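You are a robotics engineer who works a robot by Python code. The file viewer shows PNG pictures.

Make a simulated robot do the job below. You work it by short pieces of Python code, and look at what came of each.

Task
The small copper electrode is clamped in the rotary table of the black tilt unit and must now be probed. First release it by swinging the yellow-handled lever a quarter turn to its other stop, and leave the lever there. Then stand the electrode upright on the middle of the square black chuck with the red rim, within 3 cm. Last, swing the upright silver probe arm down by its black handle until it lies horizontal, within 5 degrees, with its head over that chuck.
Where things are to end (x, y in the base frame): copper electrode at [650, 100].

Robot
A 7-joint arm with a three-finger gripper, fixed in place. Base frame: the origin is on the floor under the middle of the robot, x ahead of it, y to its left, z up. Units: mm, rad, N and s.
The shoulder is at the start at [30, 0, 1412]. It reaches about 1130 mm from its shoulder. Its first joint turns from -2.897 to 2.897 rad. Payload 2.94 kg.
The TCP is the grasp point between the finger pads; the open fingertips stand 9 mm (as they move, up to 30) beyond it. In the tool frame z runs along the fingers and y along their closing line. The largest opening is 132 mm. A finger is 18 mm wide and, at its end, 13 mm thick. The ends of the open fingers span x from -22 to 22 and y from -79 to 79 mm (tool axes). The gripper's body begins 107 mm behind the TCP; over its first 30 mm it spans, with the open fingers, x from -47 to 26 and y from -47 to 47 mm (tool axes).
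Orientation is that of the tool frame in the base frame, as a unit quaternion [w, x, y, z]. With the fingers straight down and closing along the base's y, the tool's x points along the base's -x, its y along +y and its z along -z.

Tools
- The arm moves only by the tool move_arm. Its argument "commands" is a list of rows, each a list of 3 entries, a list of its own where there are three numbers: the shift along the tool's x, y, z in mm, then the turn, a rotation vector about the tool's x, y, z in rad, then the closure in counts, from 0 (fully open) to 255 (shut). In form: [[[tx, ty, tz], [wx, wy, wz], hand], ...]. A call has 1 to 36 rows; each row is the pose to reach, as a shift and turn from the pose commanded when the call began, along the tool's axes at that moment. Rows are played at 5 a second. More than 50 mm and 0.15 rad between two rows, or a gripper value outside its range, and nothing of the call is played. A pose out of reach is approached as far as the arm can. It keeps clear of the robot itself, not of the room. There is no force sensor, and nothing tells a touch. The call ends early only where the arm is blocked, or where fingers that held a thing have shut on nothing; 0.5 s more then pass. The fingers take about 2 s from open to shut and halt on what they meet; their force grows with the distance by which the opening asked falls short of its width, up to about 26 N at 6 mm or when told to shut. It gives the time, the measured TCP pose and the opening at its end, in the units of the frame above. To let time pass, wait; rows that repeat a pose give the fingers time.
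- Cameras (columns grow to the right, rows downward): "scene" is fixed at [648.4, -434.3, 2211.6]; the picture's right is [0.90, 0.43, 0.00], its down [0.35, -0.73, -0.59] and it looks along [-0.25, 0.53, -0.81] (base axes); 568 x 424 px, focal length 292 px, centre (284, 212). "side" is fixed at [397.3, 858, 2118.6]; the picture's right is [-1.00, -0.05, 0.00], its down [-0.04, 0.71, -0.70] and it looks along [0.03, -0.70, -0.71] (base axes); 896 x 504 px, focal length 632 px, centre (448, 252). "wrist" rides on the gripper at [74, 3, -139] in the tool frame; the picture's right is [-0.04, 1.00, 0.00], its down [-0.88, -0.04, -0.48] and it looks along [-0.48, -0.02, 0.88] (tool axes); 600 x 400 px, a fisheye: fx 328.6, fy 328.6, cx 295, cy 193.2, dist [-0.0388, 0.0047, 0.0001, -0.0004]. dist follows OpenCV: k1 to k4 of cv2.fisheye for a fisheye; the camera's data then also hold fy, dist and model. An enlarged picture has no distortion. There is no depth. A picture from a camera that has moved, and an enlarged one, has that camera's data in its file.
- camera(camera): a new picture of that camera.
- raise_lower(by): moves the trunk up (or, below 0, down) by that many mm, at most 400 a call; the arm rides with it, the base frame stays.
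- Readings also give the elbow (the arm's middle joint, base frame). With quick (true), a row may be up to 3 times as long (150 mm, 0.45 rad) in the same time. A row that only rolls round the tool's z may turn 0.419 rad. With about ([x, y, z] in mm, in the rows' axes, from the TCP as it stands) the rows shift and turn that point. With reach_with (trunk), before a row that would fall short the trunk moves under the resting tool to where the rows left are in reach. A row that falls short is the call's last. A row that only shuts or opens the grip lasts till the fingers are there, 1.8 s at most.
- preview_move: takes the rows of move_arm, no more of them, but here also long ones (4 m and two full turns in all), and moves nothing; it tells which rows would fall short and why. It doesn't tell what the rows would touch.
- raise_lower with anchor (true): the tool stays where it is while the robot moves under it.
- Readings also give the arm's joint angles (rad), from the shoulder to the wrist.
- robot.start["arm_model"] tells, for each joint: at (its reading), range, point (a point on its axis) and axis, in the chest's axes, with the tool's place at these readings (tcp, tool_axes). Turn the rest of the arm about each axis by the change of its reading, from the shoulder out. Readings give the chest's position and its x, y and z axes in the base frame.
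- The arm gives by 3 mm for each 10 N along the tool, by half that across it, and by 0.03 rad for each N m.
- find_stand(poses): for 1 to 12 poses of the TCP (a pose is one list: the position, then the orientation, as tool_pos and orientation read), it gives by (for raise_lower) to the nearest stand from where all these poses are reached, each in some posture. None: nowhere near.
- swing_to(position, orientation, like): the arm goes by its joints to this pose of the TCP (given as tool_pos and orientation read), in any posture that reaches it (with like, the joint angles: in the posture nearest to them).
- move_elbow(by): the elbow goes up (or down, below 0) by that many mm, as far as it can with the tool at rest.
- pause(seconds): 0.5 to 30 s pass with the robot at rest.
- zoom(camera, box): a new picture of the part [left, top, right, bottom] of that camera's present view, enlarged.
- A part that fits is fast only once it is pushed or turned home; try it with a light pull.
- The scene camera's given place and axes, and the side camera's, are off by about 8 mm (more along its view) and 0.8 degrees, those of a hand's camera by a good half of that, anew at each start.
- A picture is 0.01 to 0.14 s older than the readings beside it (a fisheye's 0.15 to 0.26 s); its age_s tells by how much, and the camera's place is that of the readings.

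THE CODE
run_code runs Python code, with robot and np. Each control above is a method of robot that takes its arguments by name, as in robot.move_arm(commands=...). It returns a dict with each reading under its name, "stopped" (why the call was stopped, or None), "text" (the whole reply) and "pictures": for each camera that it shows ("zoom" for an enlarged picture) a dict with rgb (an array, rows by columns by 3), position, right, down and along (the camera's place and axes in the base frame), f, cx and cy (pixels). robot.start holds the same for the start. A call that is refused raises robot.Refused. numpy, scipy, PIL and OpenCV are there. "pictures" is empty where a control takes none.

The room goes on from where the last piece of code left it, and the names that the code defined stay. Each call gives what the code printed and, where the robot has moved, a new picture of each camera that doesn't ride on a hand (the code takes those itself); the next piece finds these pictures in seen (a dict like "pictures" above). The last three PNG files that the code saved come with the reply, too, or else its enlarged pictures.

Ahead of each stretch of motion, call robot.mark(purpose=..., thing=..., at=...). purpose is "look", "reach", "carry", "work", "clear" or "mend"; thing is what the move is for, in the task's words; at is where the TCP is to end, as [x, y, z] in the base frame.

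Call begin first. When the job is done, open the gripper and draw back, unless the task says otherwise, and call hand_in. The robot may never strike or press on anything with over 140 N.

Request:
begin()

```text
The code runs in /workdir/runs/start0.
t: 0.0
tool_pos: [406.6, 40.6, 1695.8]
orientation: [-0.001, 0.0, 1.0, -0.001]
finger_gap: 132.3
joint angles: [-0.105, -0.255, 0.206, 1.449, 0.0, 1.74, 0.105]
elbow: [7.6, -3.1, 1853.8]
trunk travel left (down, up): [-476.0, 64.0]
chest position: [3.2, 2.7, 1411.1]
chest axes: [[1.0, -0.0002, -0.0022], [0.0002, 1.0, -0.0012], [0.0022, 0.0012, 1.0]]
at 0 s; pictures: scene, side
```

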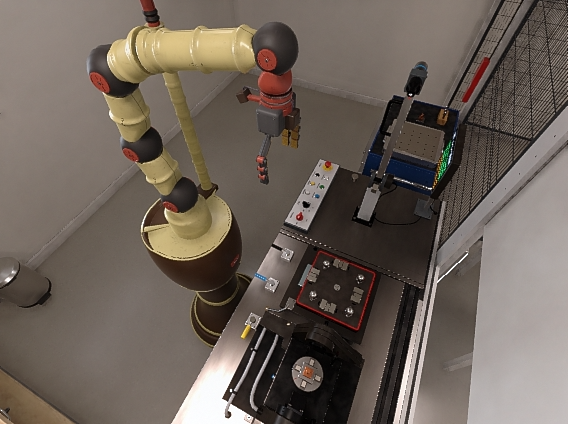

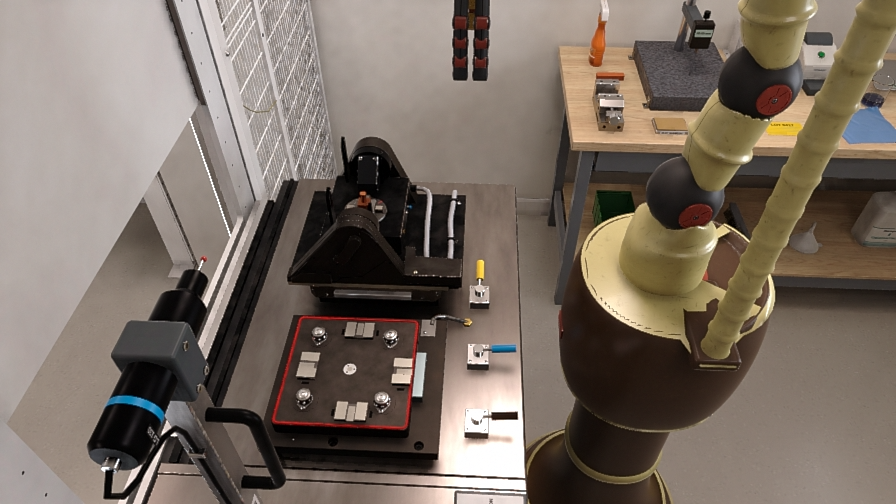

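```python
import json
print({k:v for k,v in robot.start.items() if k not in('pictures',)})
from PIL import Image
def save(p,name):
    Image.fromarray(p['rgb']).save(name)
Z={}
def zoom(cam,box,name):
    r=robot.zoom(camera=cam,box=box)
    p=r['pictures']['zoom']; Z[name]=p; save(p,name+'.png')
    print(name,{k:v for k,v in p.items() if k!='rgb'},p['rgb'].shape)
    return p
zoom('side',[440,245,540,325],'s_lev')
zoom('scene',[220,295,290,355],'c_lev')
zoom('side',[320,165,410,245],'s_el')
print({c:{k:v for k,v in p.items() if k!='rgb'} for c,p in robot.start['pictures'].items()})
```

```text
{'stopped': None, 'text': 't: 0.0\ntool_pos: [406.6, 40.6, 1695.8]\norientation: [-0.001, 0.0, 1.0, -0.001]\nfinger_gap: 132.3\njoint angles: [-0.105, -0.255, 0.206, 1.449, 0.0, 1.74, 0.105]\nelbow: [7.6, -3.1, 1853.8]\ntrunk travel left (down, up): [-476.0, 64.0]\nchest position: [3.2, 2.7, 1411.1]\nchest axes: [[1.0, -0.0002, -0.0022], [0.0002, 1.0, -0.0012], [0.0022, 0.0012, 1.0]]', 't': 0.0, 'tool_pos': [406.6, 40.6, 1695.8], 'orientation': [-0.001, 0.0, 1.0, -0.001], 'finger_gap': 132.3, 'joint angles': [-0.105, -0.255, 0.206, 1.449, 0.0, 1.74, 0.105], 'elbow': [7.6, -3.1, 1853.8], 'trunk travel left (down, up)': [-476.0, 64.0], 'chest position': [3.2, 2.7, 1411.1], 'chest axes': [[1.0, -0.0002, -0.0022], [0.0002, 1.0, -0.0012], [0.0022, 0.0012, 1.0]], 'arm_model': {'at': [-0.10472, -0.25412, 0.20612, 1.44897, 0.0, 1.7394, 0.10489], 'range': [[-2.86234, 2.86234], [-1.46608, 2.05949], [-0.45379, 1.65806], [0.03491, 2.56563], [-2.86234, 2.86234], [-2.00713, 2.00713], [-3.00197, 3.00197]], 'point': [[27.2, -1.4, -176.9], [26.8, -1.6, 1.1], [-29.6, -7.8, 217.4], [0.6, -4.8, 442.8], [122.9, 8.0, 506.4], [398.0, 36.9, 554.5], [398.2, 37.0, 484.5]], 'axis': [[0.0022, 0.0012, -1.0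], [-0.1046, 0.9945, 0.0009], [-0.1046, 0.9945, 0.0009], [-0.1046, 0.9945, 0.0009], [0.9798, 0.1029, 0.1713], [-0.1046, 0.9945, 0.0009], [0.0035, 0.0013, -1.0]], 'slides': [False, False, False, False, False, False, False], 'tcp': [398.9, 37.2, 286.5], 'tool_axes': [[-1.0, 0.0002, -0.0035], [0.0002, 1.0, 0.0013], [0.0035, 0.0013, -1.0]]}}
s_lev {'position': array([ 397.3,  858. , 2118.6]), 'right': array([-0.9988, -0.0496,  0.    ]), 'down': array([-0.0353,  0.7101, -0.7033]), 'along': array([ 0.0349, -0.7024, -0.7109]), 'f': 3985.0, 'cx': 183.4, 'cy': 44.1, 'age_s': 0.139} (504, 896, 3)
c_lev {'position': array([ 648.4, -434.3, 2211.6]), 'right': array([0.9021, 0.4316, 0.    ]), 'down': array([ 0.3494, -0.7302, -0.5871]), 'along': array([-0.2534,  0.5296, -0.8095]), 'f': 2064.1, 'cx': 488.9, 'cy': -586.5, 'age_s': 0.127} (424, 568, 3)
s_el {'position': array([ 397.3,  858. , 2118.6]), 'right': array([-0.9988, -0.0496,  0.    ]), 'down': array([-0.0353,  0.7101, -0.7033]), 'along': array([ 0.0349, -0.7024, -0.7109]), 'f': 3985.0, 'cx': 970.9, 'cy': 548.1, 'age_s': 0.139} (504, 896, 3)
{'scene': {'position': array([ 648.4, -434.3, 2211.6]), 'right': array([0.9021, 0.4316, 0.    ]), 'down': array([ 0.3494, -0.7302, -0.5871]), 'along': array([-0.2534,  0.5296, -0.8095]), 'f': 292.1, 'cx': 284.0, 'cy': 212.0, 'age_s': 0.127}, 'wrist': {'position': array([ 331.8,   44.7, 1835.6]), 'right': array([4.42e-02, 9.99e-01, 9.00e-04]), 'down': array([ 0.878 , -0.0393,  0.4771]), 'along': array([ 0.4766, -0.0203, -0.8789]), 'f': 328.6, 'cx': 295.0, 'cy': 193.2, 'fy': 328.6, 'dist': array([-0.0388,  0.0047,  0.0001, -0.0004]), 'model': 'fisheye', 'age_s': 0.178}, 'side': {'position': array([ 397.3,  858. , 2118.6]), 'right': array([-0.9988, -0.0496,  0.    ]), 'down': array([-0.0353,  0.7101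, -0.7033]), 'along': array([ 0.0349, -0.7024, -0.7109]), 'f': 632.5, 'cx': 448.0, 'cy': 252.0, 'age_s': 0.139}}
at 0 s; pictures: s_lev.png, c_lev.png, s_el.png
```

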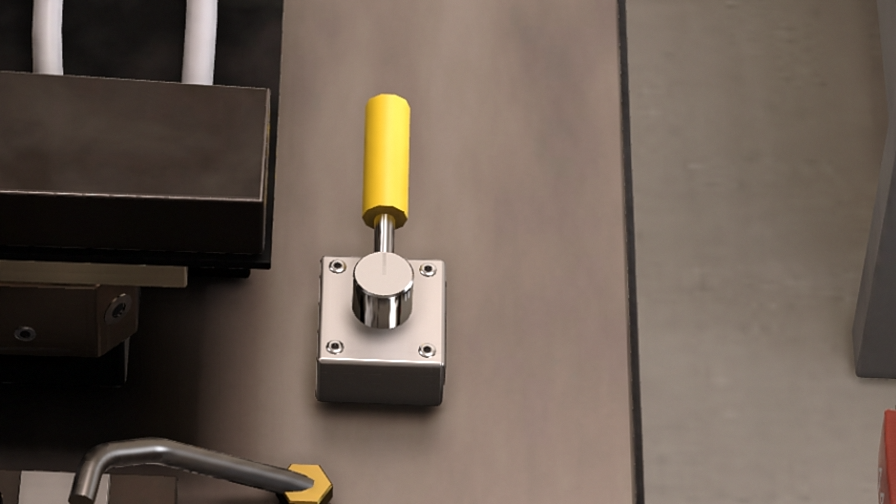

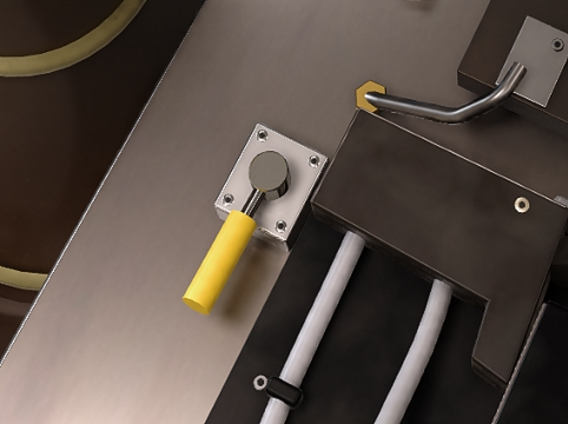

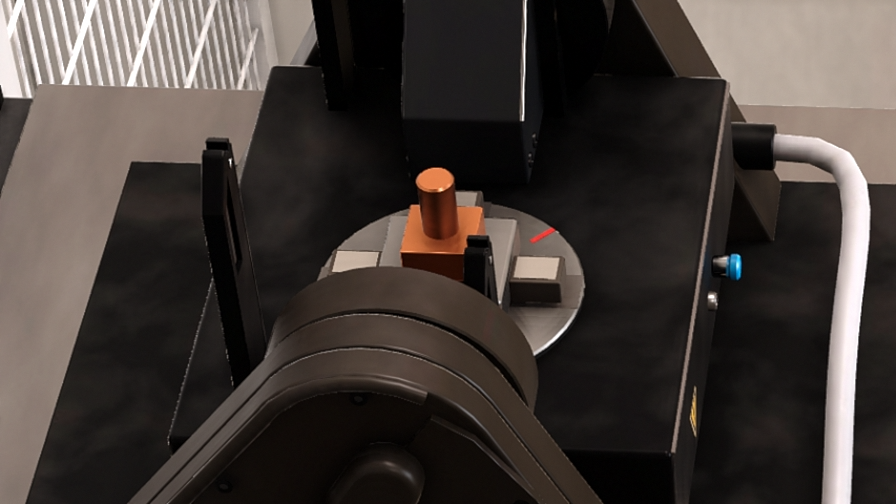

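```python
zoom('scene',[272,345,342,400],'c_el')
zoom('scene',[240,300,380,424],'c_tilt')
zoom('side',[270,120,480,320],'s_tilt')
```

```text
c_el {'position': array([ 648.4, -434.3, 2211.6]), 'right': array([0.9021, 0.4316, 0.    ]), 'down': array([ 0.3494, -0.7302, -0.5871]), 'along': array([-0.2534,  0.5296, -0.8095]), 'f': 2251.8, 'cx': 106.7, 'cy': -1025.3, 'age_s': 0.127} (424, 568, 3)
c_tilt {'position': array([ 648.4, -434.3, 2211.6]), 'right': array([0.9021, 0.4316, 0.    ]), 'down': array([ 0.3494, -0.7302, -0.5871]), 'along': array([-0.2534,  0.5296, -0.8095]), 'f': 998.8, 'cx': 195.1, 'cy': -300.9, 'age_s': 0.127} (424, 568, 3)
s_tilt {'position': array([ 397.3,  858. , 2118.6]), 'right': array([-0.9988, -0.0496,  0.    ]), 'down': array([-0.0353,  0.7101, -0.7033]), 'along': array([ 0.0349, -0.7024, -0.7109]), 'f': 1594.0, 'cx': 632.0, 'cy': 332.6, 'age_s': 0.139} (504, 896, 3)
at 0 s; pictures: c_el.png, c_tilt.png, s_tilt.png
```

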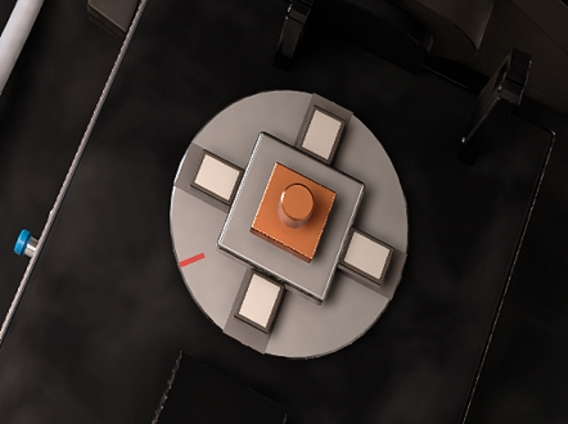

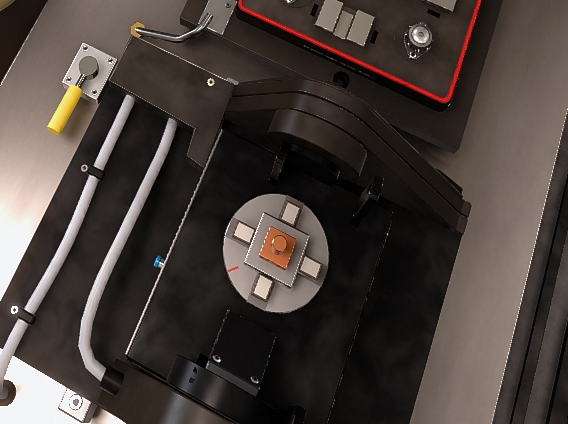

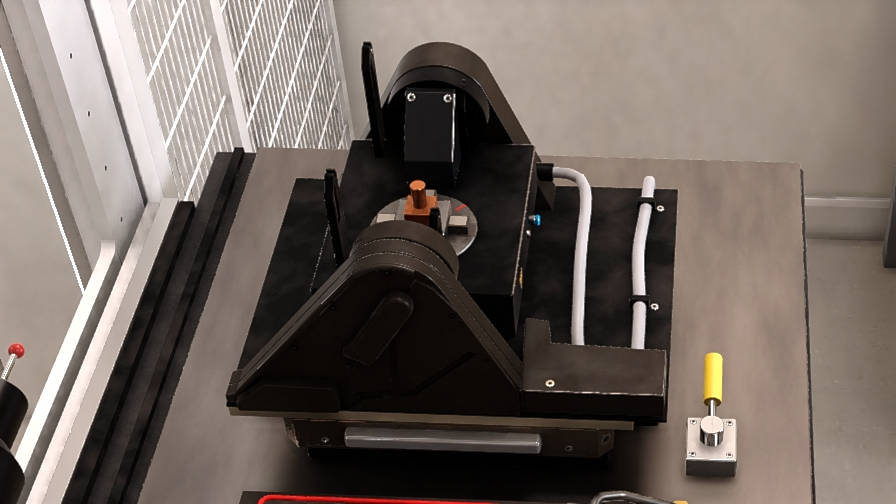

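```python
zoom('scene',[290,245,385,335],'c_ch')
zoom('side',[260,305,440,445],'s_ch')
save(robot.start['pictures']['wrist'],'w0.png')
```

```text
c_ch {'position': array([ 648.4, -434.3, 2211.6]), 'right': array([0.9021, 0.4316, 0.    ]), 'down': array([ 0.3494, -0.7302, -0.5871]), 'along': array([-0.2534,  0.5296, -0.8095]), 'f': 1376.1, 'cx': 32.0, 'cy': -155.5, 'age_s': 0.127} (424, 568, 3)
s_ch {'position': array([ 397.3,  858. , 2118.6]), 'right': array([-0.9988, -0.0496,  0.    ]), 'down': array([-0.0353,  0.7101, -0.7033]), 'along': array([ 0.0349, -0.7024, -0.7109]), 'f': 2277.1, 'cx': 800.8, 'cy': -190.8, 'age_s': 0.139} (504, 896, 3)
at 0 s; pictures: c_ch.png, s_ch.png, w0.png
```

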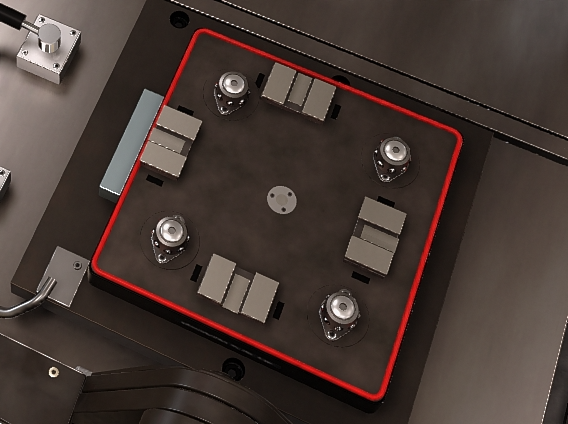

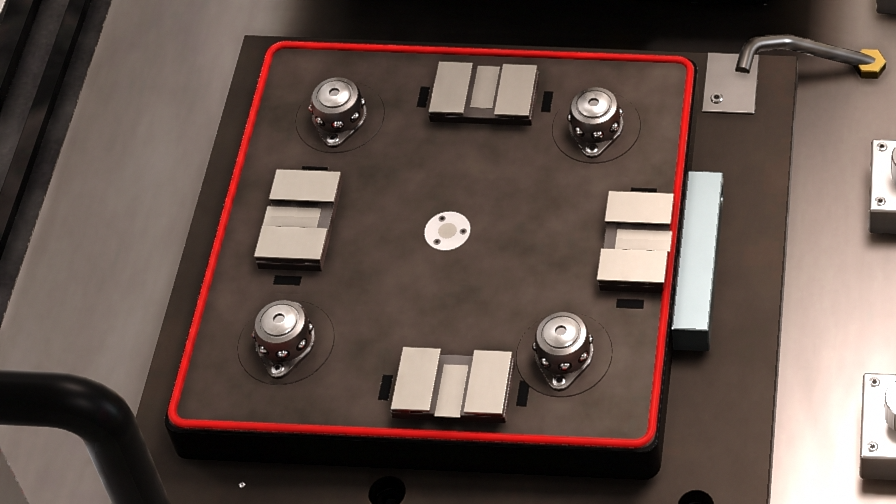

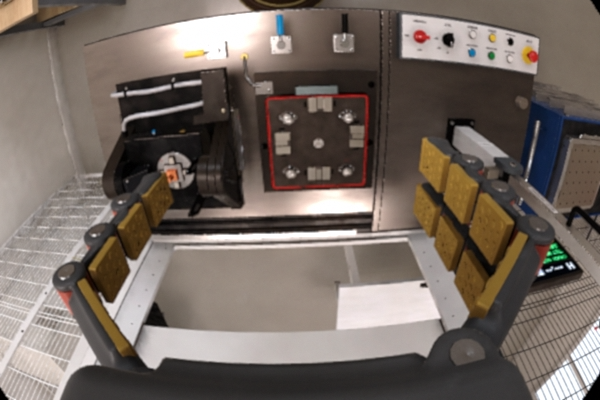

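```python
zoom('scene',[330,50,470,240],'c_pr')
zoom('scene',[340,155,420,235],'c_pr2')
zoom('side',[60,240,340,504],'s_pr')
```

```text
c_pr {'position': array([ 648.4, -434.3, 2211.6]), 'right': array([0.9021, 0.4316, 0.    ]), 'down': array([ 0.3494, -0.7302, -0.5871]), 'along': array([-0.2534,  0.5296, -0.8095]), 'f': 651.8, 'cx': 25.1, 'cy': 361.5, 'age_s': 0.127} (424, 568, 3)
c_pr2 {'position': array([ 648.4, -434.3, 2211.6]), 'right': array([0.9021, 0.4316, 0.    ]), 'down': array([ 0.3494, -0.7302, -0.5871]), 'along': array([-0.2534,  0.5296, -0.8095]), 'f': 1548.1, 'cx': -224.8, 'cy': 302.1, 'age_s': 0.127} (424, 568, 3)
s_pr {'position': array([ 397.3,  858. , 2118.6]), 'right': array([-0.9988, -0.0496,  0.    ]), 'down': array([-0.0353,  0.7101, -0.7033]), 'along': array([ 0.0349, -0.7024, -0.7109]), 'f': 1207.6, 'cx': 855.3, 'cy': 22.9, 'age_s': 0.139} (504, 896, 3)
at 0 s; pictures: c_pr.png, c_pr2.png, s_pr.png
```

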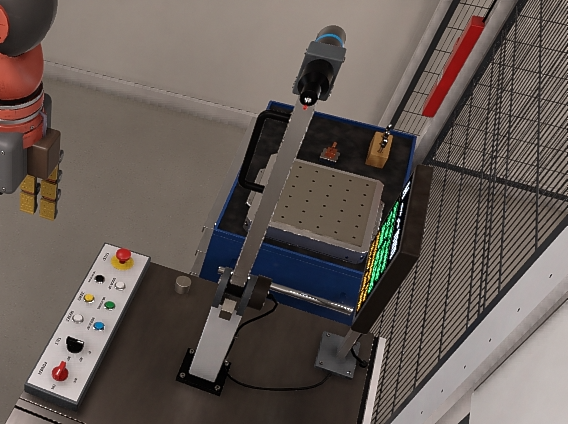

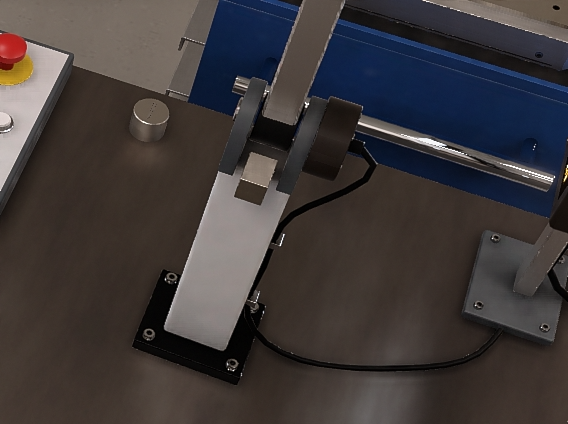

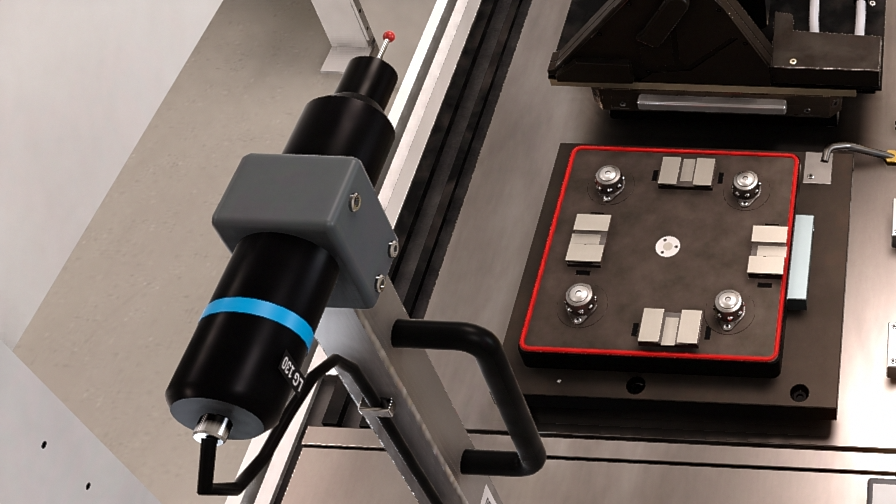

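```python
zoom('wrist',[170,20,260,80],'w_lev')
zoom('wrist',[110,130,240,215],'w_el')
zoom('wrist',[245,75,390,200],'w_ch')
```

```text
w_lev {'position': array([ 331.8,   44.7, 1835.6]), 'right': array([4.42e-02, 9.99e-01, 9.00e-04]), 'down': array([ 0.878 , -0.0393,  0.4771]), 'along': array([ 0.4766, -0.0203, -0.8789]), 'f': 1750.9, 'cx': 796.2, 'cy': 1168.5, 'age_s': 0.178} (600, 600, 3)
w_el {'position': array([ 331.8,   44.7, 1835.6]), 'right': array([4.42e-02, 9.99e-01, 9.00e-04]), 'down': array([ 0.878 , -0.0393,  0.4771]), 'along': array([ 0.4766, -0.0203, -0.8789]), 'f': 1244.6, 'cx': 810.6, 'cy': 391.3, 'age_s': 0.178} (600, 600, 3)
w_ch {'position': array([ 331.8,   44.7, 1835.6]), 'right': array([4.42e-02, 9.99e-01, 9.00e-04]), 'down': array([ 0.878 , -0.0393,  0.4771]), 'along': array([ 0.4766, -0.0203, -0.8789]), 'f': 1261.0, 'cx': 203.2, 'cy': 533.1, 'age_s': 0.178} (600, 600, 3)
at 0 s; pictures: w_lev.png, w_el.png, w_ch.png
```

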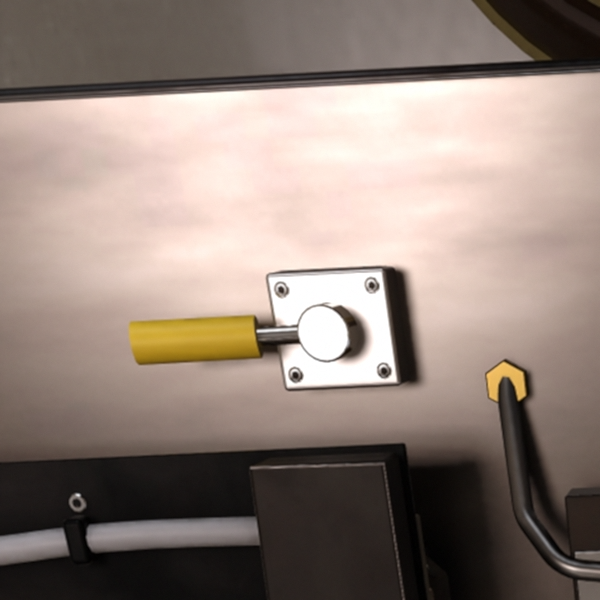

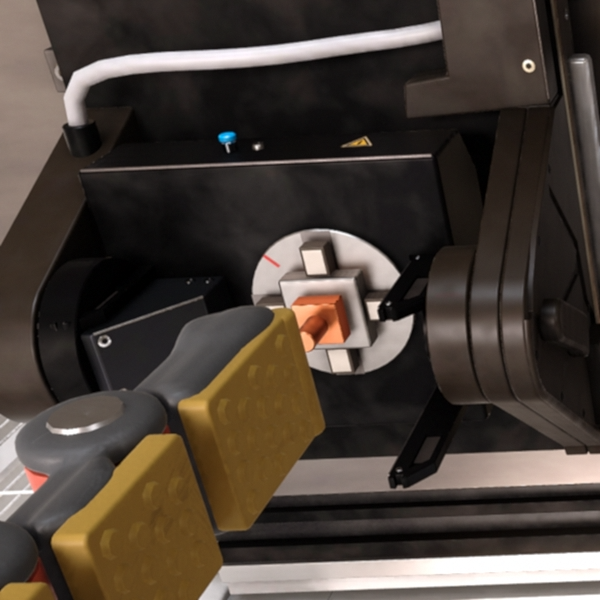

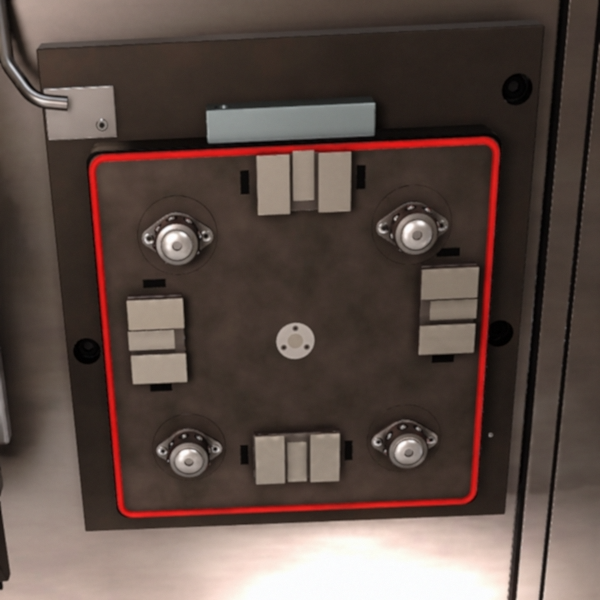

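```python
zoom('wrist',[430,90,600,260],'w_pr')
zoom('wrist',[255,0,375,70],'w_lev2')
zoom('side',[440,330,540,450],'s_lev2')
```

```text
w_pr {'position': array([ 331.8,   44.7, 1835.6]), 'right': array([4.42e-02, 9.99e-01, 9.00e-04]), 'down': array([ 0.878 , -0.0393,  0.4771]), 'along': array([ 0.4766, -0.0203, -0.8789]), 'f': 551.3, 'cx': -242.3, 'cy': 353.9, 'age_s': 0.178} (600, 600, 3)
w_lev2 {'position': array([ 331.8,   44.7, 1835.6]), 'right': array([4.42e-02, 9.99e-01, 9.00e-04]), 'down': array([ 0.878 , -0.0393,  0.4771]), 'along': array([ 0.4766, -0.0203, -0.8789]), 'f': 1396.0, 'cx': 196.9, 'cy': 1062.9, 'age_s': 0.178} (600, 600, 3)
s_lev2 {'position': array([ 397.3,  858. , 2118.6]), 'right': array([-0.9988, -0.0496,  0.    ]), 'down': array([-0.0353,  0.7101, -0.7033]), 'along': array([ 0.0349, -0.7024, -0.7109]), 'f': 2656.6, 'cx': 271.6, 'cy': -327.6, 'age_s': 0.139} (504, 896, 3)
at 0 s; pictures: w_pr.png, w_lev2.png, s_lev2.png
```

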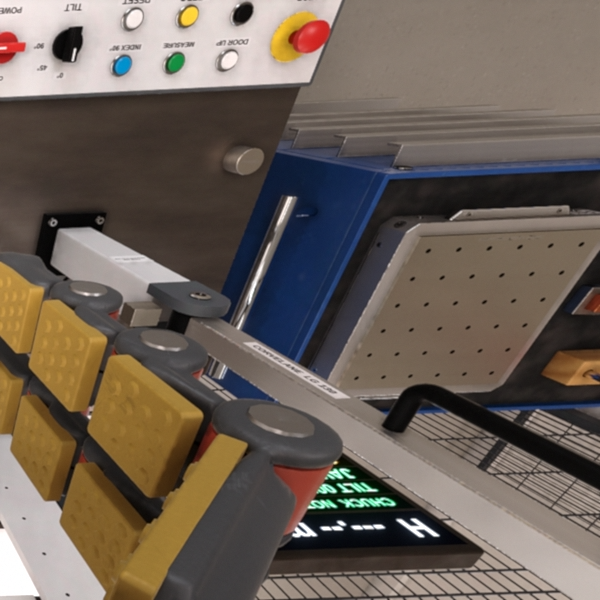

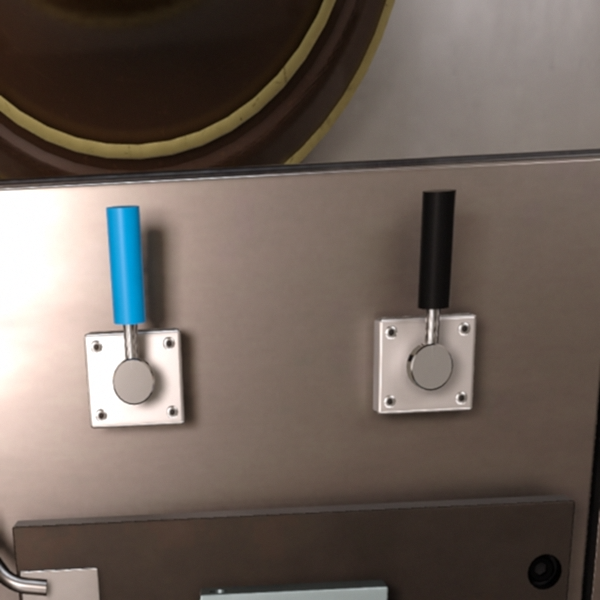

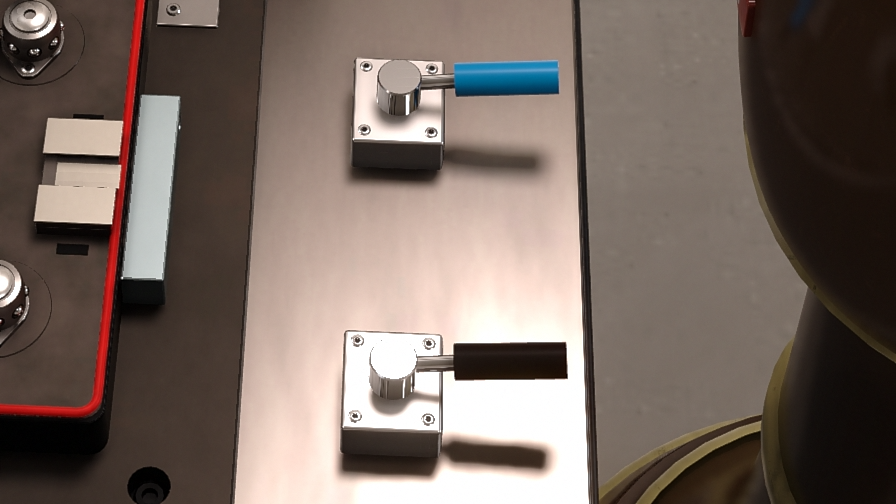

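```python
from scipy.spatial.transform import Rotation as Rot
from scipy.optimize import least_squares
np.set_printoptions(precision=3,suppress=True,linewidth=150)
def camR(p):
    M=np.array([p['right'],p['down'],p['along']]).T
    U,_,V=np.linalg.svd(M); return U@V
corr={'s':np.zeros(6),'c':np.zeros(6),'w':np.zeros(6)}
def cam(name,corr_=None):
    c=(corr_ or corr)[name[0]]; p=Z[name]; R=camR(p)
    return np.array(p['position'])+R@c[:3], R@Rot.from_rotvec(c[3:]).as_matrix(), p
def proj(name,X,corr_=None):
    o,R,p=cam(name,corr_); v=(np.array(X,float)-o)@R
    return np.stack([p['cx']+p['f']*v[...,0]/v[...,2],p['cy']+p['f']*v[...,1]/v[...,2]],-1)
def ray(name,uv,corr_=None):
    o,R,p=cam(name,corr_); d=R@np.array([(uv[0]-p['cx'])/p['f'],(uv[1]-p['cy'])/p['f'],1]); return o,d/np.linalg.norm(d)
def tri(obs,corr_=None):
    A=np.zeros((3,3));b=np.zeros(3);rs=[]
    for n,uv in obs.items():
        o,d=ray(n,uv,corr_);P=np.eye(3)-np.outer(d,d);A+=P;b+=P@o;rs.append((o,P))
    X=np.linalg.solve(A,b); return X,np.array([np.linalg.norm(P@(X-o)) for o,P in rs])
def onplane(name,uv,val,ax=2):
    o,d=ray(name,uv); return o+d*(val-o[ax])/d[ax]
OBS={
'hub':{'s_lev':(383,273),'c_lev':(268,171),'w_lev':(323,333)},
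'sc+-':{'s_lev':(337,266),'c_lev':(281,225),'w_lev':(295,374)},
'sc--':{'s_lev':(428,269),'c_lev':(228,199),'w_lev':(281,289)},
'sc++':{'s_lev':(335,346),'c_lev':(314,160),'w_lev':(384,370)},
'sc-+':{'s_lev':(427,350),'c_lev':(262,134),'w_lev':(372,285)},
'chuck':{'c_ch':(282,199),'s_ch':(447,230),'w_ch':(295,341)},
'st+-':{'s_ch':(335,92),'c_ch':(343,306),'w_ch':(188,461)},
'st--':{'s_ch':(594,101),'c_ch':(171,229),'w_ch':(176,245)},
'st++':{'s_ch':(279,318),'c_ch':(396,149),'w_ch':(409,452)},
'st-+':{'s_ch':(561,331),'c_ch':(232,80),'w_ch':(417,235)},
'eltop':{'s_el':(435,179),'c_el':(297,200)},
'boxscrew':{'c_lev':(521,205),'s_tilt':(550,383),'w_el':(528,66)},
'bluehub':{'s_lev2':(399,76),'w_lev2':(132,381)},
'blackhub':{'s_lev2':(393,358),'w_lev2':(432,367),'c_ch':(49,33)},
'bluebtn':{'s_el':(736,266),'c_el':(22,242),'w_el':(227,136)},
'platescrew':{'s_ch':(717,98),'c_ch':(77,265),'w_ch':(102,125)},
'redin':{'s_el':(532,240),'c_el':(204,255),'w_el':(279,266)},
'puck':{'c_pr2':(150,113),'w_pr':(250,161)},
'estop':{'c_pr':(124,254),'w_pr':(313,36)},
'pbase--':{'c_pr2':(149,334),'w_pr':(53,222)},
'pbase-+':{'c_pr2':(171,277),'w_pr':(100,220)},
}
for k,o in OBS.items(): print(k,*tri(o))
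def BA():
    global corr
    keys=list(OBS)
    x0=np.concatenate([corr['s'],corr['c'],corr['w']]+[tri(OBS[k])[0] for k in keys])
    def res(x):
        c={'s':x[:6],'c':x[6:12],'w':x[12:18]}; r=[]
        for n,s in (('s',1),('c',1),('w',.55)):
            r+=list(c[n][:3]/(np.array([4.5,4.5,7])*s))+list(c[n][3:]/(0.008*s))
        for i,k in enumerate(keys):
            X=x[18+3*i:21+3*i]
            for n,uv in OBS[k].items():
                sig=np.hypot(1.0,Z[n]['f']*(0.0004 if n[0]!='w' else 0.0012))
                r+=list((proj(n,X,c)-np.array(uv)-0.0)/sig)
            if k=='chuck': r+=list((X[:2]-[650,100])/4)
        return np.array(r)
    s=least_squares(res,x0,loss='soft_l1',x_scale='jac'); x=s.x
    corr={'s':x[:6],'c':x[6:12],'w':x[12:18]}
    print('cost',s.cost,corr)
    for k,o in OBS.items(): print(k,*tri(o))
BA()
```

```text
hub [ 371.654 -171.054  953.063] [1.309 4.64  3.491]
sc+- [ 389.461 -191.455  933.465] [1.17  5.017 3.913]
sc-- [ 353.517 -191.745  933.241] [1.296 4.884 3.664]
sc++ [ 389.371 -149.553  933.783] [1.267 4.812 3.631]
sc-+ [ 353.534 -149.462  933.739] [1.14  4.578 3.497]
chuck [645.18   98.948 984.767] [4.703 0.755 4.143]
st+- [ 724.61    19.227 1008.981] [1.241 5.47  4.394]
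st-- [ 565.096   18.908 1010.258] [0.599 4.186 3.759]
st++ [ 724.36   178.946 1009.873] [0.861 5.056 4.565]
st-+ [ 564.309  179.159 1011.378] [0.619 3.171 3.662]
eltop [ 657.515 -277.068 1155.637] [3.059 3.059]
boxscrew [ 524.389 -143.895 1033.033] [4.257 1.34  3.073]
bluehub [369.607   6.779 952.168] [1.505 1.505]
blackhub [371.24  178.272 954.728] [0.31  3.147 3.096]
bluebtn [ 552.208 -333.098 1066.637] [2.231 5.357 3.349]
platescrew [495.789 -28.847 955.355] [1.049 4.215 3.25 ]
redin [ 628.139 -306.592 1099.935] [2.354 5.21  3.154]
puck [513.228 811.708 935.766] [3.575 3.575]
estop [344.402 806.135 970.836] [4.011 4.011]
pbase-- [601.707 531.397 922.663] [4.613 4.613]
pbase-+ [600.709 607.305 926.264] [4.851 4.851]
cost 4.375716728088092 {'s': array([ 0.291, -0.319, -3.313, -0.002, -0.002, -0.002]), 'c': array([ 1.262,  0.651,  1.173, -0.002, -0.001,  0.008]), 'w': array([ 0.275,  0.263,  0.634, -0.004,  0.001,  0.001])}
hub [ 372.771 -172.062  947.965] [0.149 0.115 0.238]
sc+- [ 390.619 -192.604  928.168] [0.228 0.245 0.433]
sc-- [ 354.53  -192.787  928.127] [0.064 0.128 0.186]
sc++ [ 390.581 -150.567  928.37 ] [0.048 0.146 0.101]
sc-+ [ 354.596 -150.375  928.506] [0.067 0.071 0.121]
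chuck [648.178  98.472 978.026] [0.14  0.109 0.048]
st+- [ 727.97    18.233 1002.414] [0.307 0.404 0.179]
st-- [ 567.452   18.196 1004.264] [0.203 0.147 0.126]
st++ [ 728.033  178.782 1002.876] [0.262 0.416 0.368]
st-+ [ 566.919  179.207 1004.956] [0.797 1.248 0.971]
eltop [ 658.433 -279.872 1149.475] [0.225 0.225]
boxscrew [ 526.252 -145.136 1027.856] [0.317 0.032 0.345]
bluehub [372.65   7.85 948.05] [0.192 0.192]
blackhub [372.763 178.599 948.585] [0.135 0.291 0.216]
bluebtn [ 553.887 -334.937 1062.108] [0.138 0.116 0.083]
platescrew [497.685 -29.65  949.302] [0.235 0.228 0.42 ]
redin [ 630.228 -308.533 1095.327] [0.304 0.179 0.363]
puck [517.52  815.484 927.312] [0.772 0.772]
estop [347.449 812.883 959.996] [0.664 0.664]
pbase-- [605.457 532.294 916.146] [0.209 0.209]
pbase-+ [604.737 608.815 919.24 ] [0.372 0.372]
at 0 s; pictures: none, as the robot has not moved
```

```python
T=lambda **k: print(list(k.items()),*tri(k))
print('lever handle')
T(s_lev=(388,104),c_lev=(196,305),w_lev=(134,343))
T(s_lev=(385,217),c_lev=(243,220),w_lev=(257,337))
print('electrode block top corners')
T(s_el=(410,205),c_el=(315,259))
T(s_el=(483,207),c_el=(251,229),w_el=(292,297))
T(s_el=(402,252),c_el=(335,194),w_el=(339,343))
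T(c_el=(277,163),w_el=(333,293))
print('holder top corners')
T(s_el=(387,216),c_el=(325,300))
T(s_el=(517,220),c_el=(218,246),w_el=(279,281))
T(c_el=(262,131),w_el=(356,277))
T(c_el=(365,184),w_el=(362,346))
print('posts')
T(s_el=(478,240),c_el=(298,12),w_el=(386,312))
T(s_el=(217,144),c_el=(518,65),w_el=(396,480))
zoom('scene',[375,85,425,160],'c_h')
zoom('side',[190,395,300,504],'s_h')
zoom('scene',[395,55,440,105],'c_head')
```

```text
lever handle
[('s_lev', (388, 104)), ('c_lev', (196, 305)), ('w_lev', (134, 343))] [ 372.747 -256.814  955.031] [0.279 0.395 0.159]
[('s_lev', (385, 217)), ('c_lev', (243, 220)), ('w_lev', (257, 337))] [ 372.778 -202.809  946.728] [0.259 0.083 0.258]
electrode block top corners
[('s_el', (410, 205)), ('c_el', (315, 259))] [ 673.217 -293.506 1124.297] [0.458 0.458]
[('s_el', (483, 207)), ('c_el', (251, 229)), ('w_el', (292, 297))] [ 643.819 -294.348 1121.641] [2.035 1.094 2.778]
[('s_el', (402, 252)), ('c_el', (335, 194)), ('w_el', (339, 343))] [ 672.261 -267.883 1124.277] [1.104 0.618 1.497]
[('c_el', (277, 163)), ('w_el', (333, 293))] [ 643.354 -267.174 1117.096] [2.332 2.332]
holder top corners
[('s_el', (387, 216)), ('c_el', (325, 300))] [ 684.134 -303.652 1109.636] [0.617 0.617]
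[('s_el', (517, 220)), ('c_el', (218, 246)), ('w_el', (279, 281))] [ 634.594 -304.419 1109.118] [0.423 0.193 0.497]
[('c_el', (262, 131)), ('w_el', (356, 277))] [ 634.609 -255.41  1108.281] [0.312 0.312]
[('c_el', (365, 184)), ('w_el', (362, 346))] [ 681.361 -257.959 1115.695] [1.726 1.726]
posts
[('s_el', (478, 240)), ('c_el', (298, 12)), ('w_el', (386, 312))] [ 631.211 -217.021 1173.62 ] [1.011 0.583 1.391]
[('s_el', (217, 144)), ('c_el', (518, 65)), ('w_el', (396, 480))] [ 718.07  -210.609 1222.136] [0.896 2.497 3.197]
c_h {'position': array([ 648.4, -434.3, 2211.6]), 'right': array([0.902, 0.432, 0.   ]), 'down': array([ 0.349, -0.73 , -0.587]), 'along': array([-0.253,  0.53 , -0.809]), 'f': 1651.3, 'cx': -371.8, 'cy': 718.0, 'age_s': 0.127} (424, 568, 3)
s_h {'position': array([ 397.3,  858. , 2118.6]), 'right': array([-0.999, -0.05 ,  0.   ]), 'down': array([-0.035,  0.71 , -0.703]), 'along': array([ 0.035, -0.702, -0.711]), 'f': 2924.7, 'cx': 1386.6, 'cy': -661.2, 'age_s': 0.139} (504, 896, 3)
c_head {'position': array([ 648.4, -434.3, 2211.6]), 'right': array([0.902, 0.432, 0.   ]), 'down': array([ 0.349, -0.73 , -0.587]), 'along': array([-0.253,  0.53 , -0.809]), 'f': 2476.9, 'cx': -848.1, 'cy': 1331.4, 'age_s': 0.127} (424, 568, 3)
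at 0 s; pictures: c_h.png, s_h.png, c_head.png
```

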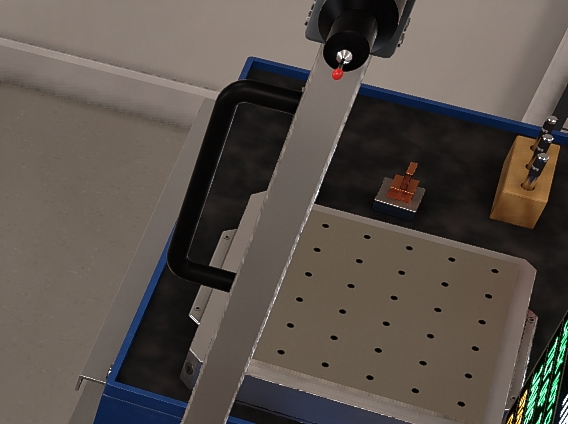

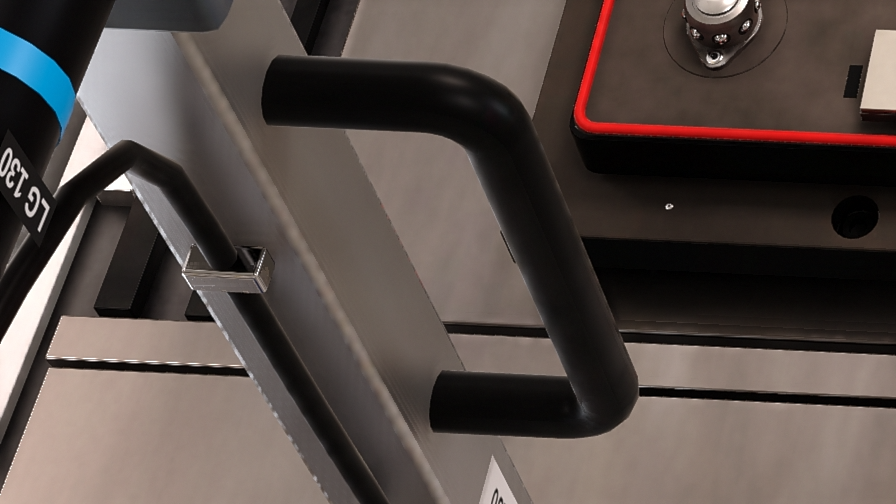

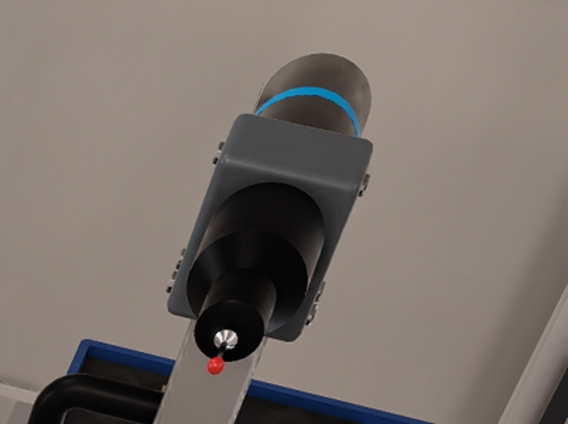

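```python
OBS['ruby']={'c_head':(215,366),'s_pr':(389,37)}
OBS['headscrew']={'c_head':(217,153),'s_pr':(357,202)}
print(tri(OBS['ruby']),tri(OBS['headscrew']))
BA()
print('handle corners')
T(c_h=(228,86),s_h=(490,99))
T(c_h=(174,268),s_h=(619,407),w_pr=(415,388))
T(s_h=(435,401),w_pr=(394,427))
print('hinge')
T(c_pr2=(237,86),w_pr=(200,296))
T(c_pr2=(238,119),w_pr=(200,296))
zoom('scene',[365,165,405,200],'c_hinge')
zoom('wrist',[475,140,545,195],'w_hinge')
zoom('wrist',[520,170,600,300],'w_hand')
```

```text
(array([ 650.583,  456.036, 1688.086]), array([0.114, 0.114])) (array([ 623.257,  567.744, 1705.128]), array([0.419, 0.419]))
cost 4.554569197285668 {'s': array([ 0.061, -0.514, -3.435, -0.003, -0.002, -0.002]), 'c': array([ 1.072,  0.475,  0.941, -0.003, -0.001,  0.008]), 'w': array([ 0.295,  0.189,  0.83 , -0.004,  0.001,  0.   ])}
hub [ 372.722 -172.31   947.111] [0.152 0.122 0.246]
sc+- [ 390.586 -192.863  927.282] [0.213 0.248 0.426]
sc-- [ 354.471 -193.062  927.234] [0.049 0.132 0.177]
sc++ [ 390.539 -150.794  927.503] [0.06  0.15  0.092]
sc-+ [ 354.529 -150.617  927.633] [0.057 0.061 0.105]
chuck [648.219  98.497 977.363] [0.134 0.088 0.055]
st+- [ 728.073   18.251 1001.756] [0.309 0.433 0.213]
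st-- [ 567.474   18.154 1003.591] [0.223 0.164 0.129]
st++ [ 728.083  178.87  1002.275] [0.238 0.405 0.371]
st-+ [ 566.898  179.239 1004.336] [0.836 1.29  0.968]
eltop [ 658.581 -280.025 1148.8  ] [0.219 0.219]
boxscrew [ 526.297 -145.286 1027.135] [0.327 0.027 0.351]
bluehub [372.572   7.755 947.329] [0.2 0.2]
blackhub [372.639 178.562 947.857] [0.116 0.33  0.251]
bluebtn [ 554.002 -335.214 1061.331] [0.151 0.119 0.06 ]
platescrew [497.683 -29.751 948.534] [0.232 0.236 0.425]
redin [ 630.381 -308.747 1094.603] [0.322 0.169 0.355]
puck [517.226 815.322 927.09 ] [0.794 0.794]
estop [347.161 812.564 959.872] [0.59 0.59]
pbase-- [605.295 532.353 915.666] [0.208 0.208]
pbase-+ [604.541 608.847 918.821] [0.372 0.372]
ruby [ 650.423  456.217 1688.103] [0.14 0.14]
headscrew [ 623.066  567.882 1705.173] [0.128 0.128]
handle corners
[('c_h', (228, 86)), ('s_h', (490, 99))] [ 591.327  568.119 1598.247] [0.426 0.426]
[('c_h', (174, 268)), ('s_h', (619, 407)), ('w_pr', (415, 388))] [ 593.684  567.337 1457.357] [0.407 1.157 0.785]
[('s_h', (435, 401)), ('w_pr', (394, 427))] [ 634.296  569.329 1458.384] [1.236 1.236]
hinge
[('c_pr2', (237, 86)), ('w_pr', (200, 296))] [ 606.044  554.776 1245.974] [7.659 7.659]
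[('c_pr2', (238, 119)), ('w_pr', (200, 296))] [ 618.148  574.48  1205.496] [3.9 3.9]
c_hinge {'position': array([ 648.4, -434.3, 2211.6]), 'right': array([0.902, 0.432, 0.   ]), 'down': array([ 0.349, -0.73 , -0.587]), 'along': array([-0.253,  0.53 , -0.809]), 'f': 3538.5, 'cx': -939.5, 'cy': 569.4, 'age_s': 0.127} (424, 568, 3)
w_hinge {'position': array([ 331.8,   44.7, 1835.6]), 'right': array([0.044, 0.999, 0.001]), 'down': array([ 0.878, -0.039,  0.477]), 'along': array([ 0.477, -0.02 , -0.879]), 'f': 1578.1, 'cx': -976.7, 'cy': 462.0, 'age_s': 0.178} (600, 600, 3)
w_hand {'position': array([ 331.8,   44.7, 1835.6]), 'right': array([0.044, 0.999, 0.001]), 'down': array([ 0.878, -0.039,  0.477]), 'along': array([ 0.477, -0.02 , -0.879]), 'f': 862.0, 'cx': -723.8, 'cy': 114.8, 'age_s': 0.178} (600, 600, 3)
at 0 s; pictures: c_hinge.png, w_hinge.png, w_hand.png
```

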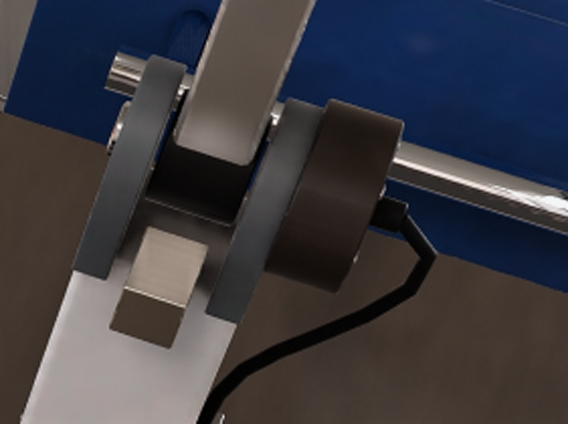

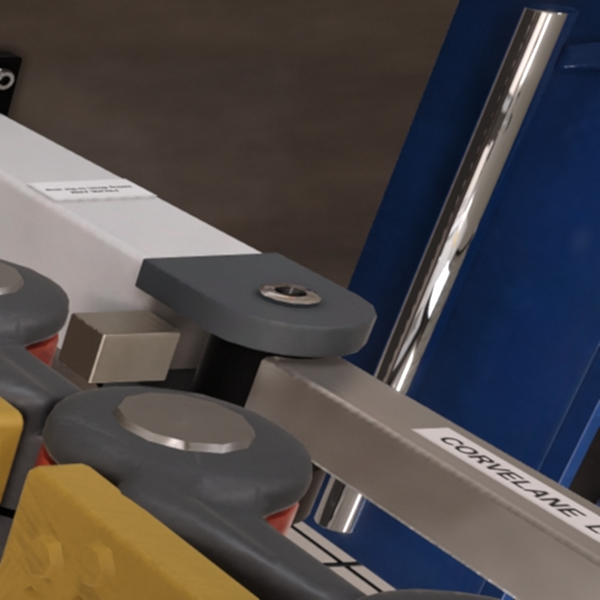

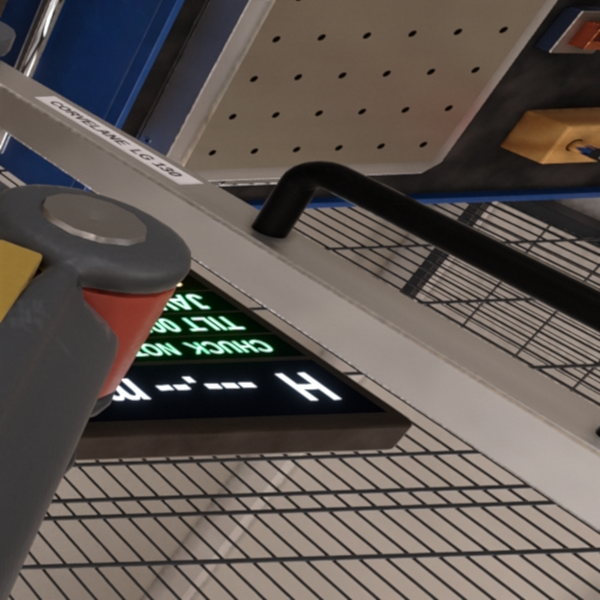

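```python
T(c_hinge=(117,128),w_hinge=(291,292))
T(c_hinge=(124,289),w_hinge=(104,334))
T(c_hinge=(149,228),w_hinge=(180,332))
T(c_hinge=(73,270),w_hinge=(144,259))
T(s_h=(435,401),w_hand=(271,229))
zoom('scene',[425,120,470,200],'c_disp')
zoom('side',[335,180,395,230],'s_el2')
zoom('scene',[289,356,325,392],'c_el2')
```

```text
[('c_hinge', (117, 128)), ('w_hinge', (291, 292))] [ 614.116  571.769 1214.342] [0.161 0.161]
[('c_hinge', (124, 289)), ('w_hinge', (104, 334))] [ 637.824  509.448 1198.422] [0.295 0.295]
[('c_hinge', (149, 228)), ('w_hinge', (180, 332))] [ 638.28   542.572 1198.703] [0.197 0.197]
[('c_hinge', (73, 270)), ('w_hinge', (144, 259))] [ 616.992  541.226 1165.364] [0.213 0.213]
[('s_h', (435, 401)), ('w_hand', (271, 229))] [ 634.292  569.315 1458.335] [1.257 1.257]
c_disp {'position': array([ 648.4, -434.3, 2211.6]), 'right': array([0.902, 0.432, 0.   ]), 'down': array([ 0.349, -0.73 , -0.587]), 'along': array([-0.253,  0.53 , -0.809]), 'f': 1548.1, 'cx': -582.5, 'cy': 487.6, 'age_s': 0.127} (424, 568, 3)
s_el2 {'position': array([ 397.3,  858. , 2118.6]), 'right': array([-0.999, -0.05 ,  0.   ]), 'down': array([-0.035,  0.71 , -0.703]), 'along': array([ 0.035, -0.702, -0.711]), 'f': 6375.9, 'cx': 1284.6, 'cy': 725.8, 'age_s': 0.139} (504, 896, 3)
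c_el2 {'position': array([ 648.4, -434.3, 2211.6]), 'right': array([0.902, 0.432, 0.   ]), 'down': array([ 0.349, -0.73 , -0.587]), 'along': array([-0.253,  0.53 , -0.809]), 'f': 3440.2, 'cx': 13.1, 'cy': -1696.0, 'age_s': 0.127} (424, 568, 3)
at 0 s; pictures: c_disp.png, s_el2.png, c_el2.png
```

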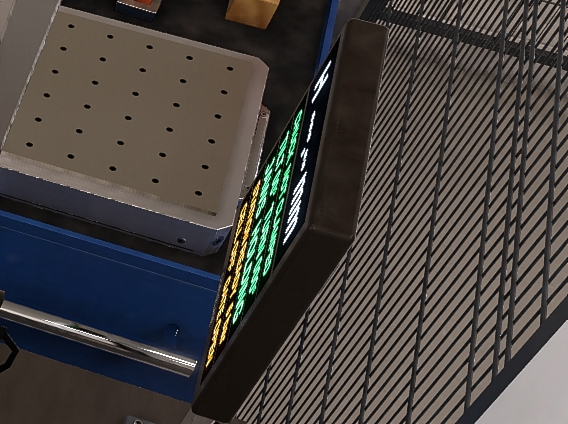

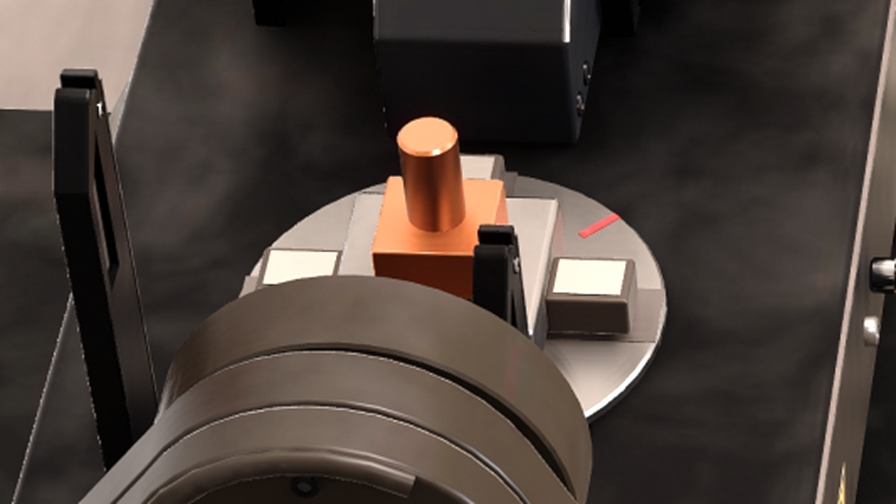

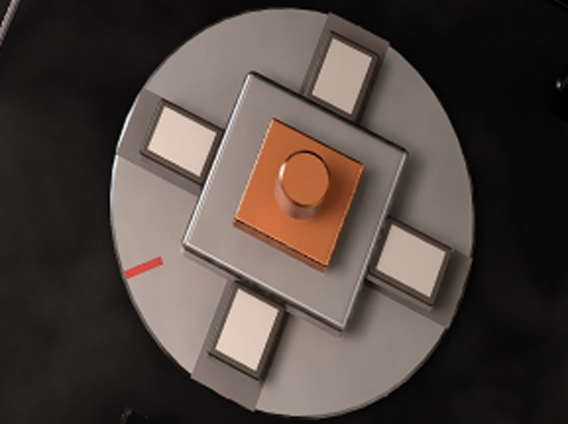

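```python
print('electrode')
T(s_el2=(388,177),c_el2=(327,268))
T(s_el2=(503,180),c_el2=(234,222))
T(s_el2=(373,252),c_el2=(363,164))
T(s_el2=(428,136),c_el2=(304,178))
print('holder')
T(s_el2=(356,194),c_el2=(343,330))
T(s_el2=(557,199),c_el2=(183,246))
print('jaw')
T(s_el2=(590,276),c_el2=(181,140))
T(s_el2=(583,235),c_el2=(162,261))
print('box corners')
T(s_lev=(269,89),c_lev=(313,203),w_lev=(251,466))
T(s_lev=(265,201),c_lev=(361,110),w_lev=(385,462))
print('plate corner')
T(s_lev=(271,264),w_lev=(405,444))
print('motor box screws')
T(s_tilt=(411,97),c_tilt=(255,380))
T(s_tilt=(447,98),c_tilt=(217,359),w_el=(104,341))
print('lever base bottom', onplane('s_lev',(316,402),-145,1), 'handle dia',np.linalg.norm(onplane('s_lev',(364,160),951)-onplane('s_lev',(410,162),951)))
print('chuck rim',onplane('s_ch',(170,425),980))
zoom('scene',[225,70,325,195],'c_grip')
zoom('side',[430,0,510,90],'s_grip')
```

```text
electrode
[('s_el2', (388, 177)), ('c_el2', (327, 268))] [ 672.918 -294.433 1122.942] [0.039 0.039]
[('s_el2', (503, 180)), ('c_el2', (234, 222))] [ 645.29  -295.057 1122.695] [0.068 0.068]
[('s_el2', (373, 252)), ('c_el2', (363, 164))] [ 672.319 -266.62  1123.423] [0.128 0.128]
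[('s_el2', (428, 136)), ('c_el2', (304, 178))] [ 658.659 -280.412 1148.227] [0.059 0.059]
holder
[('s_el2', (356, 194)), ('c_el2', (343, 330))] [ 683.316 -304.525 1108.474] [0.367 0.367]
[('s_el2', (557, 199)), ('c_el2', (183, 246))] [ 634.657 -304.819 1108.783] [0.031 0.031]
jaw
[('s_el2', (590, 276)), ('c_el2', (181, 140))] [ 623.573 -280.382 1105.995] [0.066 0.066]
[('s_el2', (583, 235)), ('c_el2', (162, 261))] [ 630.311 -309.062 1093.714] [0.285 0.285]
box corners
[('s_lev', (269, 89)), ('c_lev', (313, 203)), ('w_lev', (251, 466))] [ 419.878 -193.295 1026.   ] [0.731 1.128 0.788]
[('s_lev', (265, 201)), ('c_lev', (361, 110)), ('w_lev', (385, 462))] [ 420.16  -135.932 1025.295] [1.587 1.362 0.922]
plate corner
[('s_lev', (271, 264)), ('w_lev', (405, 444))] [ 416.097 -131.272  996.652] [0.202 0.202]
motor box screws
[('s_tilt', (411, 97)), ('c_tilt', (255, 380))] [ 679.311 -388.968 1168.529] [0.189 0.189]
[('s_tilt', (447, 98)), ('c_tilt', (217, 359)), ('w_el', (104, 341))] [ 643.679 -389.13  1168.792] [0.337 0.465 0.212]
lever base bottom [ 397.088 -145.     899.785] handle dia 18.415921272908385
chuck rim [780.504 235.906 980.   ]
c_grip {'position': array([ 648.4, -434.3, 2211.6]), 'right': array([0.902, 0.432, 0.   ]), 'down': array([ 0.349, -0.73 , -0.587]), 'along': array([-0.253,  0.53 , -0.809]), 'f': 990.8, 'cx': 314.5, 'cy': 481.7, 'age_s': 0.127} (424, 568, 3)
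s_grip {'position': array([ 397.3,  858. , 2118.6]), 'right': array([-0.999, -0.05 ,  0.   ]), 'down': array([-0.035,  0.71 , -0.703]), 'along': array([ 0.035, -0.702, -0.711]), 'f': 3542.2, 'cx': 324.8, 'cy': 1411.2, 'age_s': 0.139} (504, 896, 3)
at 0 s; pictures: c_grip.png, s_grip.png
```

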